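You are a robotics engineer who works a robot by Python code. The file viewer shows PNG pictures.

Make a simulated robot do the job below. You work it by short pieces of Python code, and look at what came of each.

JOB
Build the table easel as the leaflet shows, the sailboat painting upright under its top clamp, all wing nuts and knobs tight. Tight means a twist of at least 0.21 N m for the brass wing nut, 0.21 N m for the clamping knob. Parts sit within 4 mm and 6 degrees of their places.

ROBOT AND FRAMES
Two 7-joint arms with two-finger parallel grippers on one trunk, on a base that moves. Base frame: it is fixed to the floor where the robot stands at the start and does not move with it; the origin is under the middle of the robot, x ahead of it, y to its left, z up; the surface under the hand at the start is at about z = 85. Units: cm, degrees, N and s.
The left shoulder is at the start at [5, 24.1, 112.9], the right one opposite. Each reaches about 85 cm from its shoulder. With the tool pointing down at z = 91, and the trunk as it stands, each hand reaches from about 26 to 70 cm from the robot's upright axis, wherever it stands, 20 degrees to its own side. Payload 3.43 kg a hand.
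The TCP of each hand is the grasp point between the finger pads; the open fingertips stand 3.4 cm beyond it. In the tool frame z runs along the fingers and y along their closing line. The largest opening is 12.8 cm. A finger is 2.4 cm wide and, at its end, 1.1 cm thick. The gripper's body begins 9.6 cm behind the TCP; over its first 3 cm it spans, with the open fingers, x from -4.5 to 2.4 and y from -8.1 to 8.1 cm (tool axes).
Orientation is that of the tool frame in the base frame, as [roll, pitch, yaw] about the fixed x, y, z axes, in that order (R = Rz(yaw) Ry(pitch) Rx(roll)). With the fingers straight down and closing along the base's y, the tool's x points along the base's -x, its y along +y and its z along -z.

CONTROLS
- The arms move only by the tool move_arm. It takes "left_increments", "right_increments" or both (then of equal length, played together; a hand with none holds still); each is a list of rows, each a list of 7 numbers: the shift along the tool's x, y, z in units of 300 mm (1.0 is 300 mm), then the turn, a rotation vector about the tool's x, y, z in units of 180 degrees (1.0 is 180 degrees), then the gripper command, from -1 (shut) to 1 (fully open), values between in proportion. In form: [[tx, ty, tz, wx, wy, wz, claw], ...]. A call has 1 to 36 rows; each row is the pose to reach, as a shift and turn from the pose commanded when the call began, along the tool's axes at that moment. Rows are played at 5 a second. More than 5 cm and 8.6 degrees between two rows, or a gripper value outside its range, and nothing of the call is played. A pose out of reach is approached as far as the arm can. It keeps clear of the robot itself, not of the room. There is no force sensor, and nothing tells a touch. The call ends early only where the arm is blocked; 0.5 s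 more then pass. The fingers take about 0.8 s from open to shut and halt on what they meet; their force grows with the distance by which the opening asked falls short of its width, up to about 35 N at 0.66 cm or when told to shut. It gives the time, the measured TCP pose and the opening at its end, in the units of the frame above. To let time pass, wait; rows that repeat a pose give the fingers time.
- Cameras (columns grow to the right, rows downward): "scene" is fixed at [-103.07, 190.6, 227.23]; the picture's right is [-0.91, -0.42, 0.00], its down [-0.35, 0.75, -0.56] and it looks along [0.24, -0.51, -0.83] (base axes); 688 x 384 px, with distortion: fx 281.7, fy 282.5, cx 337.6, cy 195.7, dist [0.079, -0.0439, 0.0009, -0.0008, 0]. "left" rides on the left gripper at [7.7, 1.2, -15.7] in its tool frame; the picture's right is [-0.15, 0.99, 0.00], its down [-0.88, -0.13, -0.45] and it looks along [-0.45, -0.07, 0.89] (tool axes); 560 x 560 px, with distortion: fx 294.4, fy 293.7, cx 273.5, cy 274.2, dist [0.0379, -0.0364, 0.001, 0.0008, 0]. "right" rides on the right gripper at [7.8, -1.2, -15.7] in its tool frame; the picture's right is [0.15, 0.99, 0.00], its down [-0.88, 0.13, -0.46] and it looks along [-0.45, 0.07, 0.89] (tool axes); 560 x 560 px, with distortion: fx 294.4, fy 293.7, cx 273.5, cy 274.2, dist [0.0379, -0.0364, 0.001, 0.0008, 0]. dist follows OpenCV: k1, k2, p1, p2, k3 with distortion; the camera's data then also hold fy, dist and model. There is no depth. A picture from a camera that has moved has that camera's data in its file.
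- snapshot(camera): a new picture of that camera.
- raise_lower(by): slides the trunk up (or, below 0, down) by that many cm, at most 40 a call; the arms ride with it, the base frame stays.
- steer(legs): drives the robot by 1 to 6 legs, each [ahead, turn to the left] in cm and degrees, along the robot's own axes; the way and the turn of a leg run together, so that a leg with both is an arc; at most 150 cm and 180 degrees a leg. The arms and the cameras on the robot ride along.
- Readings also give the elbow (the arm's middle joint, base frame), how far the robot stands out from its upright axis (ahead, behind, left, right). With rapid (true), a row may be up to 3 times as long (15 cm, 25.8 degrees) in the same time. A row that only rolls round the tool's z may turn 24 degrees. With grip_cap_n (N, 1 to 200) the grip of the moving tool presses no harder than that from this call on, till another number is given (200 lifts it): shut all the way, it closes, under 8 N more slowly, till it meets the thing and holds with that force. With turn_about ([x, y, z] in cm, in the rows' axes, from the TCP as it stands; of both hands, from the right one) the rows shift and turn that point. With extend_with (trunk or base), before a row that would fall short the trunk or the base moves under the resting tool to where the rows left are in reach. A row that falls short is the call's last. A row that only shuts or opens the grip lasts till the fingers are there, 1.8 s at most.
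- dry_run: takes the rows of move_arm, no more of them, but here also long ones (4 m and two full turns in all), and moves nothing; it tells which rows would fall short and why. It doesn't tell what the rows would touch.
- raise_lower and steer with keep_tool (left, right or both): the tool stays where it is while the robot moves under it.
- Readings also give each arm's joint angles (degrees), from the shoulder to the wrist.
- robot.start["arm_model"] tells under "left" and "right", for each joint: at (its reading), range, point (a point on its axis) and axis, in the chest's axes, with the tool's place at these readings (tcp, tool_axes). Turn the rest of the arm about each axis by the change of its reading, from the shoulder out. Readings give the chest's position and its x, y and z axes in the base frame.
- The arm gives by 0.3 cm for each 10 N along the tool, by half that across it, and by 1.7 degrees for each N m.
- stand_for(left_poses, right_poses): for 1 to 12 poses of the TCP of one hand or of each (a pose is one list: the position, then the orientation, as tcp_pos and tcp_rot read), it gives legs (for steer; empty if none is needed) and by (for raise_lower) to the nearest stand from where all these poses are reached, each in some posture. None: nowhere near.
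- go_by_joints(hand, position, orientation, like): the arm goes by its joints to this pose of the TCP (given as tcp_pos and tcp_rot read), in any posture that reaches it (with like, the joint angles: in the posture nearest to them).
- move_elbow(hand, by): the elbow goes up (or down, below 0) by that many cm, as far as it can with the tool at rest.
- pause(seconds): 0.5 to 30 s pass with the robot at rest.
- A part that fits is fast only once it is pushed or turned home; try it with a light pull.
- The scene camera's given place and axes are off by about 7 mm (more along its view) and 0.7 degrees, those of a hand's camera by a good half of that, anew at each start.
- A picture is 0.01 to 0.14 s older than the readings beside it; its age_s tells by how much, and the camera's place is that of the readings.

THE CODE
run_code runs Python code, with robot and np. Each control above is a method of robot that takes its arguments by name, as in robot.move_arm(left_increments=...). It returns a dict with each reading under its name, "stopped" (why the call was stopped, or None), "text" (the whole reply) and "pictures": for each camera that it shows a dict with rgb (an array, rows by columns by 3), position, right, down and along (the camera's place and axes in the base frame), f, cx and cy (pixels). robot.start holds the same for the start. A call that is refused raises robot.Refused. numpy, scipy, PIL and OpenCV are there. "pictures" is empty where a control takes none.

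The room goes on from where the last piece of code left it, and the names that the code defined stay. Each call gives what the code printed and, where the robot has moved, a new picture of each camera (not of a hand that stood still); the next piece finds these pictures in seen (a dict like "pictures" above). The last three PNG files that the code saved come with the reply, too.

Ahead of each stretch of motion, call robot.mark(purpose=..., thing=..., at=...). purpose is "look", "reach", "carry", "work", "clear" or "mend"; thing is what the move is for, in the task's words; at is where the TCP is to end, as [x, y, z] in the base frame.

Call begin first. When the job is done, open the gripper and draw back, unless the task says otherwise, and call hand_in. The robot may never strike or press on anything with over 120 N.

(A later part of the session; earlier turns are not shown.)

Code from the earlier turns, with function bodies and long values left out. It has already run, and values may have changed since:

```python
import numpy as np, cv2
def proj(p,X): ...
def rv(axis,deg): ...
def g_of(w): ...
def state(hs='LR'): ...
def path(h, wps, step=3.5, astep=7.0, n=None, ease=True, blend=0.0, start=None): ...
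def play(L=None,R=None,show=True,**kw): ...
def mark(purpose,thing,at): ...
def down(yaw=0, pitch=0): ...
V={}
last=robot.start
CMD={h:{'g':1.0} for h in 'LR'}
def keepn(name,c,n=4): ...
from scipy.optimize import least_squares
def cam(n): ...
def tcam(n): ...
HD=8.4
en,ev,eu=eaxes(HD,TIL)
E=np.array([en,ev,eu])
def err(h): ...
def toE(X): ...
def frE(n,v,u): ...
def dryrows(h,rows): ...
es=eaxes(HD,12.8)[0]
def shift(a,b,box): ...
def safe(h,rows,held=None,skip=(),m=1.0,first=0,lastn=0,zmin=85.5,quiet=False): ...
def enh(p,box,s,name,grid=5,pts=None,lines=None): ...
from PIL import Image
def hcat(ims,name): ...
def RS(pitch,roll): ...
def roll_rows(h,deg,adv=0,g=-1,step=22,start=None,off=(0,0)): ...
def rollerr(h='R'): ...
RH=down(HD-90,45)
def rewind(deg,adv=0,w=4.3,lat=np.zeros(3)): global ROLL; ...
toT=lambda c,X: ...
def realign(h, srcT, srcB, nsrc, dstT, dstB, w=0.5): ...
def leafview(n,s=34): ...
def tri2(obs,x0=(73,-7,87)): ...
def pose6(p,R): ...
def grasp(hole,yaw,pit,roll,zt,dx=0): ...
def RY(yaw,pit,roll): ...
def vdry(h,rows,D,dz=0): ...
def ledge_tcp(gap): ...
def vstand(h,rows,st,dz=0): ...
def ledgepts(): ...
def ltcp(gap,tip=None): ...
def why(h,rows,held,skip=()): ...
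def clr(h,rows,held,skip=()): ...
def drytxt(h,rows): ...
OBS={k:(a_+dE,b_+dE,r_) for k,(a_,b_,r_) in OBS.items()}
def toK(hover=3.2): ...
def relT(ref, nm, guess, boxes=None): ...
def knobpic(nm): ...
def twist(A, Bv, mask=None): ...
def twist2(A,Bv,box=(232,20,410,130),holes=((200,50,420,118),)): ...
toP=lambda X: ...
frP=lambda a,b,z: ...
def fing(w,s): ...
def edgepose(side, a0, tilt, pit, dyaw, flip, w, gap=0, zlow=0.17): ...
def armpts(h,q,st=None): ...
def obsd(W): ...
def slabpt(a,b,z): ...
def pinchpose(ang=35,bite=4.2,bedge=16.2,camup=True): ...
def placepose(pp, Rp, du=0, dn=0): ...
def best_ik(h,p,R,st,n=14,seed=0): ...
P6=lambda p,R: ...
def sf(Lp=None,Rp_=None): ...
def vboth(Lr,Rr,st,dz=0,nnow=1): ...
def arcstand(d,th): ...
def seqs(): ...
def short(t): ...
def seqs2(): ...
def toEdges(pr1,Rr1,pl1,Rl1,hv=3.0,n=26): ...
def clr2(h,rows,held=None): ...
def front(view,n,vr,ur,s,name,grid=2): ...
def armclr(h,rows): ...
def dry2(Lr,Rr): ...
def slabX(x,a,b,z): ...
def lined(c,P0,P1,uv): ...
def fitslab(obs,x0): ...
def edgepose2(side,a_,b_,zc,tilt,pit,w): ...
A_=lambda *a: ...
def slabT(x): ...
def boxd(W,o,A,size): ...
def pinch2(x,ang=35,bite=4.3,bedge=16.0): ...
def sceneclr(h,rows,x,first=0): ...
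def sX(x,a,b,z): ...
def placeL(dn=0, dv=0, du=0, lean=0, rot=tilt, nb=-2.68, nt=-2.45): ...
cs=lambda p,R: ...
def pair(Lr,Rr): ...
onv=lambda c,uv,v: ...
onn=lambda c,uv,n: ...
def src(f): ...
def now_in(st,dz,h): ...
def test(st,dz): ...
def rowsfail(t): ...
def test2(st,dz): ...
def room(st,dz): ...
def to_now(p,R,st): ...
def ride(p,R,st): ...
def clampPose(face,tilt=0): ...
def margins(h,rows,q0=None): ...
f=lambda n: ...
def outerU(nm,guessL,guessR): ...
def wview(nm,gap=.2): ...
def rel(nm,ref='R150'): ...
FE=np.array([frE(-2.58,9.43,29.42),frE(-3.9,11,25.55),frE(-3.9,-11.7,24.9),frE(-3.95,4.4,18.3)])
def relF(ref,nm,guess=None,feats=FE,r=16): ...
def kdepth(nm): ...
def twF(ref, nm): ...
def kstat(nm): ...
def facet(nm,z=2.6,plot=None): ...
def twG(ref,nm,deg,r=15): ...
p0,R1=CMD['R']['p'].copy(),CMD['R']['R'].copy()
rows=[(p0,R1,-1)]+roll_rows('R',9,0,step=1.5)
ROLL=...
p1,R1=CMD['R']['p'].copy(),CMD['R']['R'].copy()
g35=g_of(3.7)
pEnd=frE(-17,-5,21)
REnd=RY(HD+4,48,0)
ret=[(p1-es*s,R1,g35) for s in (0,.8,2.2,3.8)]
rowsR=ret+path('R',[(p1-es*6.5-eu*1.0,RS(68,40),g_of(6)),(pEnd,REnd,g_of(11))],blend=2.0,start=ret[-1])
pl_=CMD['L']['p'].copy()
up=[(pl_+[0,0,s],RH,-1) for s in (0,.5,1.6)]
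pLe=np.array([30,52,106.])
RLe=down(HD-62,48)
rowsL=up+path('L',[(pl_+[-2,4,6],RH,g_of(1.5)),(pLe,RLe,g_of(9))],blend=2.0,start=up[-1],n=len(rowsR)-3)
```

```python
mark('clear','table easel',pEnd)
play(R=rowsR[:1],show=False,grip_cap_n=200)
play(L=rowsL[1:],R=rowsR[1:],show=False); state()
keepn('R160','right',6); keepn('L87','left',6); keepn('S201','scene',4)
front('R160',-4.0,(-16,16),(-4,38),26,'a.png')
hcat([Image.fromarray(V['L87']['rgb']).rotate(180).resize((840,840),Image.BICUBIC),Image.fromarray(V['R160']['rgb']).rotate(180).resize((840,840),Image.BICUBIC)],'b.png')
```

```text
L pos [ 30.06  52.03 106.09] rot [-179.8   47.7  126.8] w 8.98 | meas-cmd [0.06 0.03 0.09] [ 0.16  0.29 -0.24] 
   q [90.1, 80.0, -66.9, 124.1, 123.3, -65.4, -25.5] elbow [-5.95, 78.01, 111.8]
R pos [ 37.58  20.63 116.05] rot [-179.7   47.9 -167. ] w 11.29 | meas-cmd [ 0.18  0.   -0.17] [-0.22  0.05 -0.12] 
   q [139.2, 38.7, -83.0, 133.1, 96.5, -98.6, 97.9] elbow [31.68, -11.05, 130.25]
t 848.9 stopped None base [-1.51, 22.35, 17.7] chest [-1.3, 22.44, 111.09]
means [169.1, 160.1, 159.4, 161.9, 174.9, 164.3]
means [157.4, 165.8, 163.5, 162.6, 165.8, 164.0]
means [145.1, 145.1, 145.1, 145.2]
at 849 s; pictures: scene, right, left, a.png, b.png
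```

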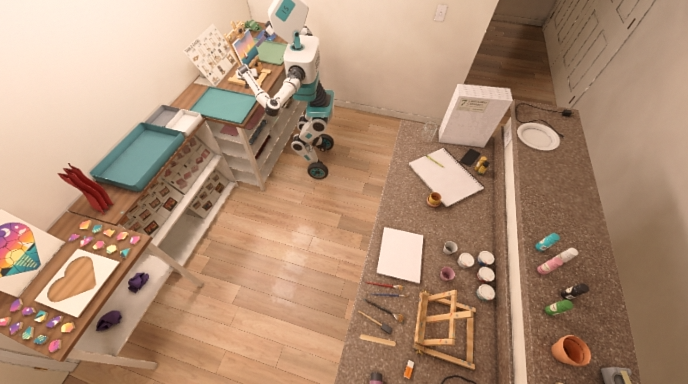

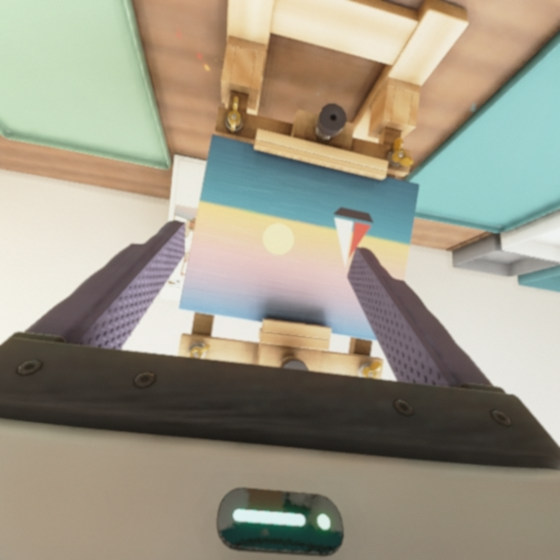

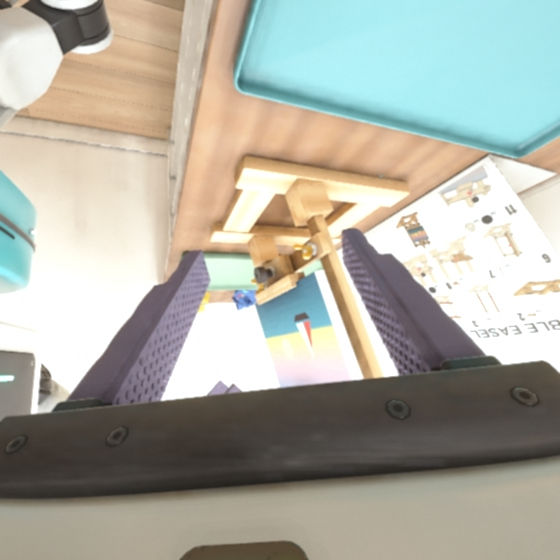

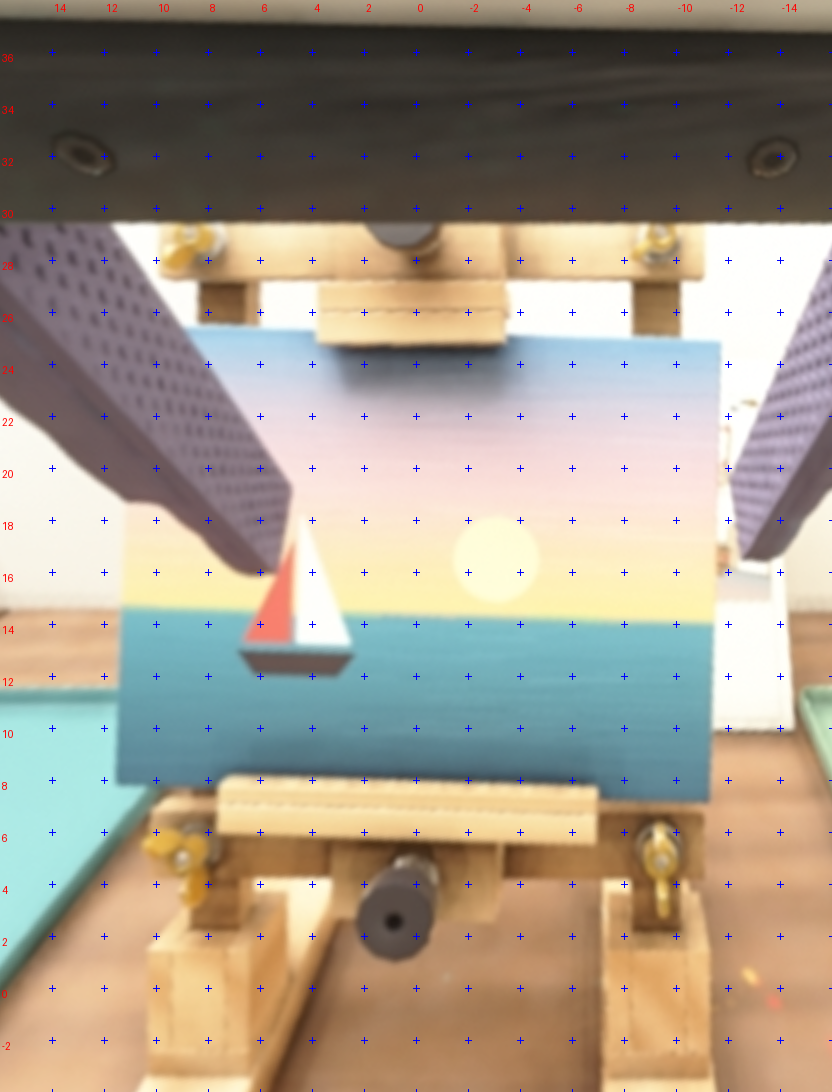

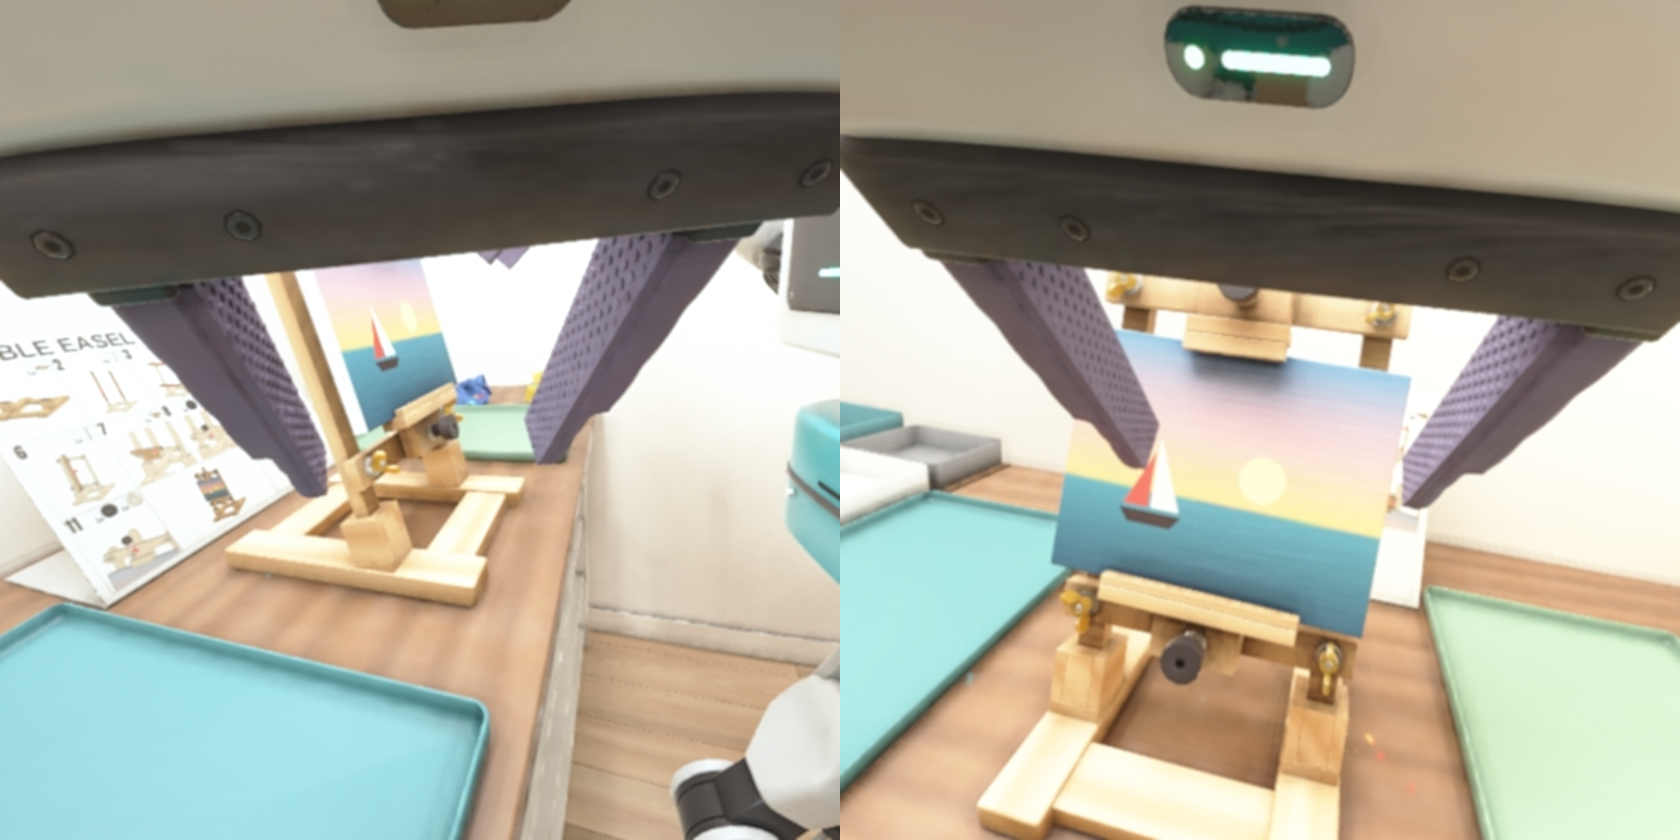

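```python
ims=[]
for k in ['S0','S201']:
    enh(V[k],(170,10,320,140),5.5,'t.png',grid=50); ims.append(Image.open('t.png').copy())
hcat(ims,'c.png')
# expected corners of clamp (home on the mast), ledge and painting drawn over the last views
def clampPts(n_face=-3.65):
    return np.array([frE(n_face-1.4,s*3.5-.03,u) for s in (1,-1) for u in (29.33-4.5,29.33-2.2)]+[frE(n_face,s*3.2-.03,29.33+1.6) for s in (1,-1)]+[frE(-6.25,-.03,29.36)])
ims=[]
for k,b in [('M12',(175,150,335,300)),('R160',(235,295,365,385))]:
    enh(V[k],b,5.5 if k=='M12' else 6,'t.png',grid=50,pts=proj(cam(k),clampPts())); ims.append(Image.open('t.png').copy())
hcat(ims,'a.png')
front('R160',-4.1,(-13,13),(1,12),55,'b.png',grid=1)
print(toE(cam('R160')['position']))
```

```text
[-33.82  -7.03  22.  ]
at 849 s; pictures: t.png, a.png, b.png
```

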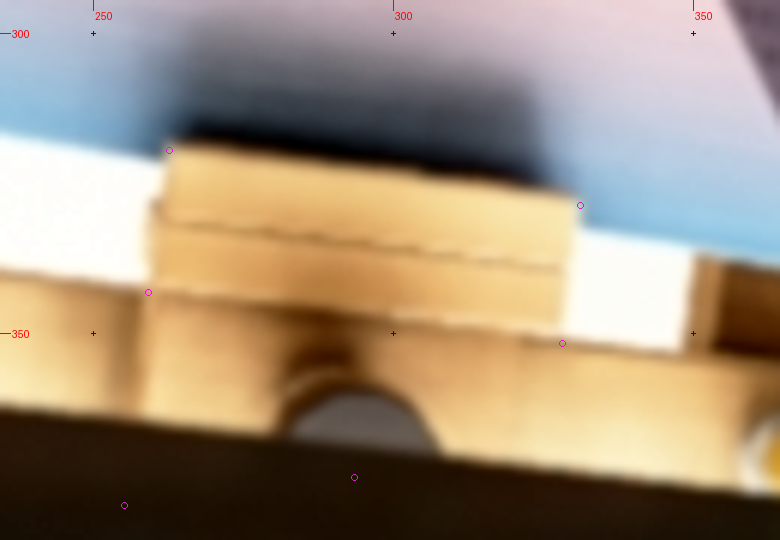

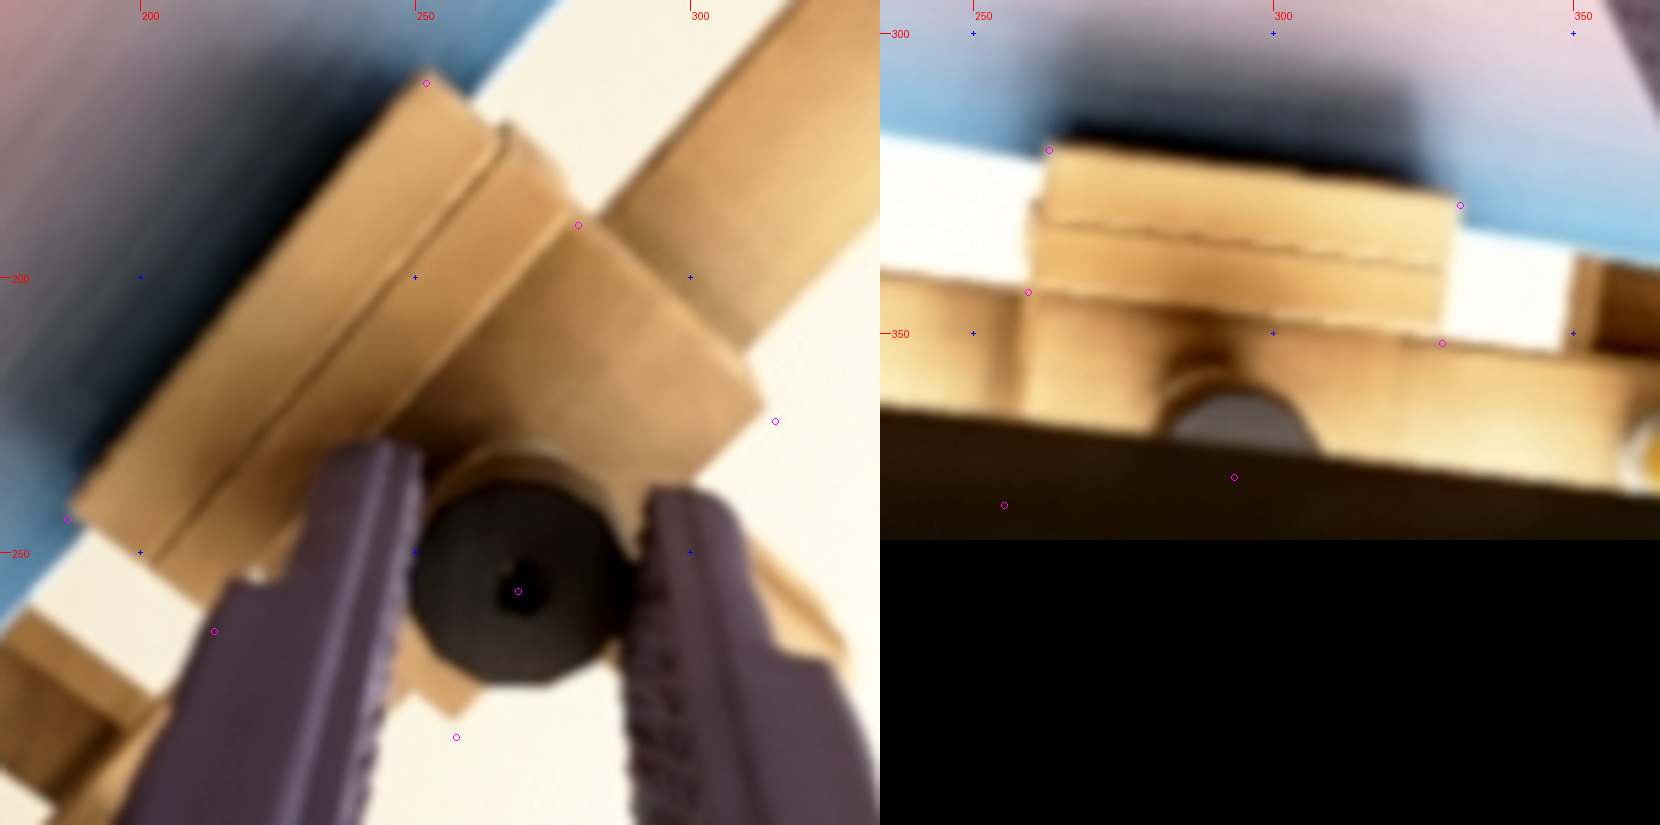

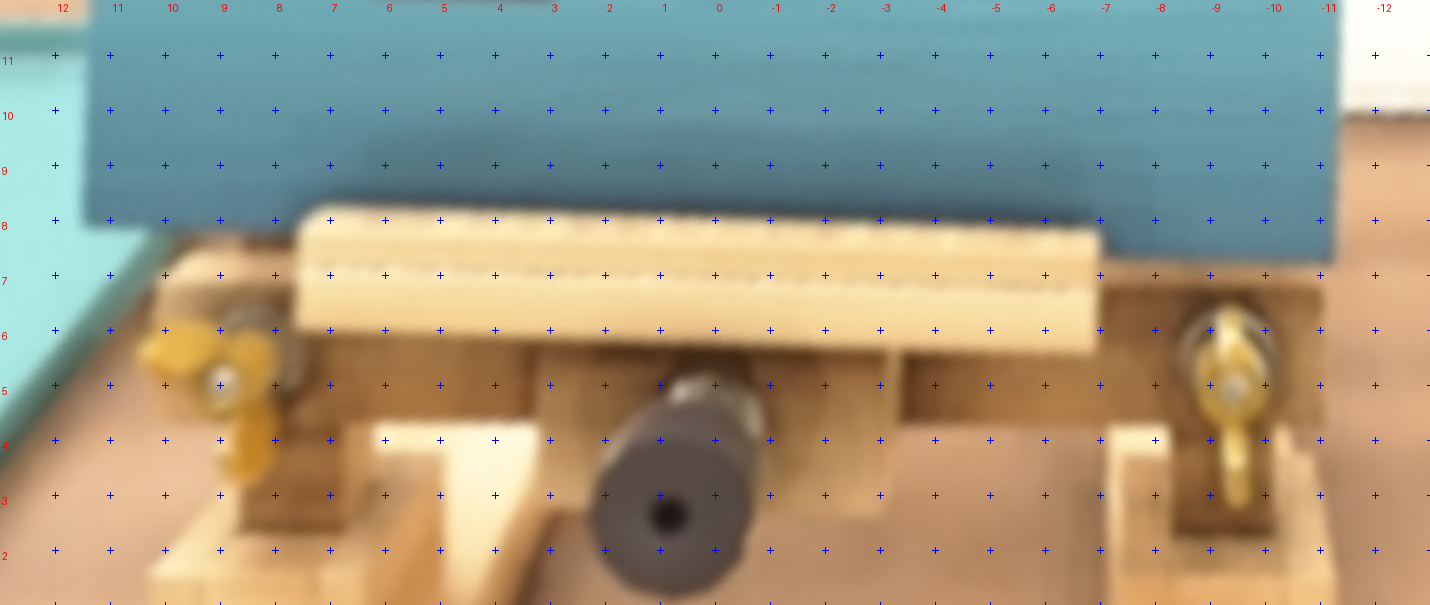

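View /workdir/runs/start0/c.png

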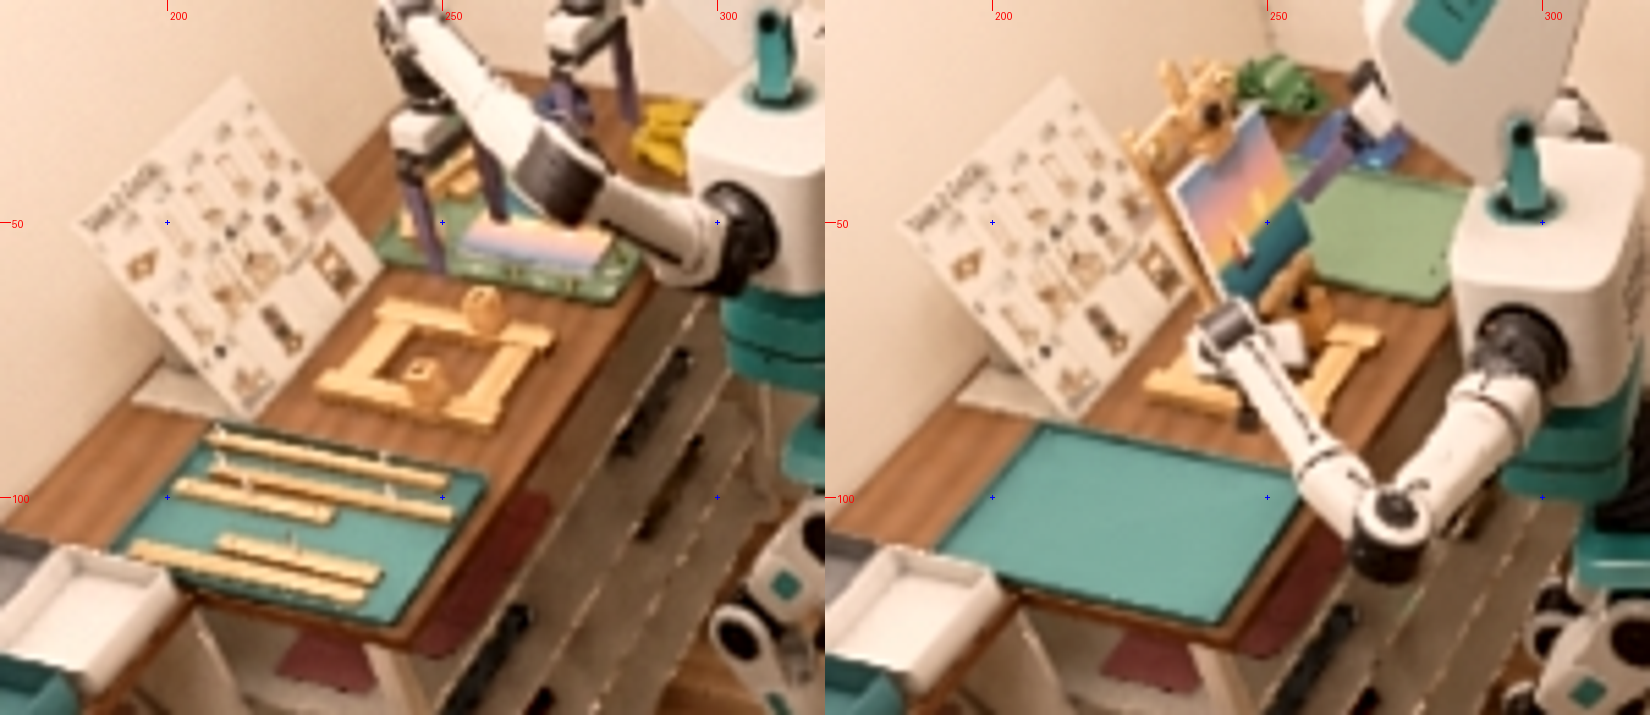

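Request:
hand_in()

```text
Handed in.
```

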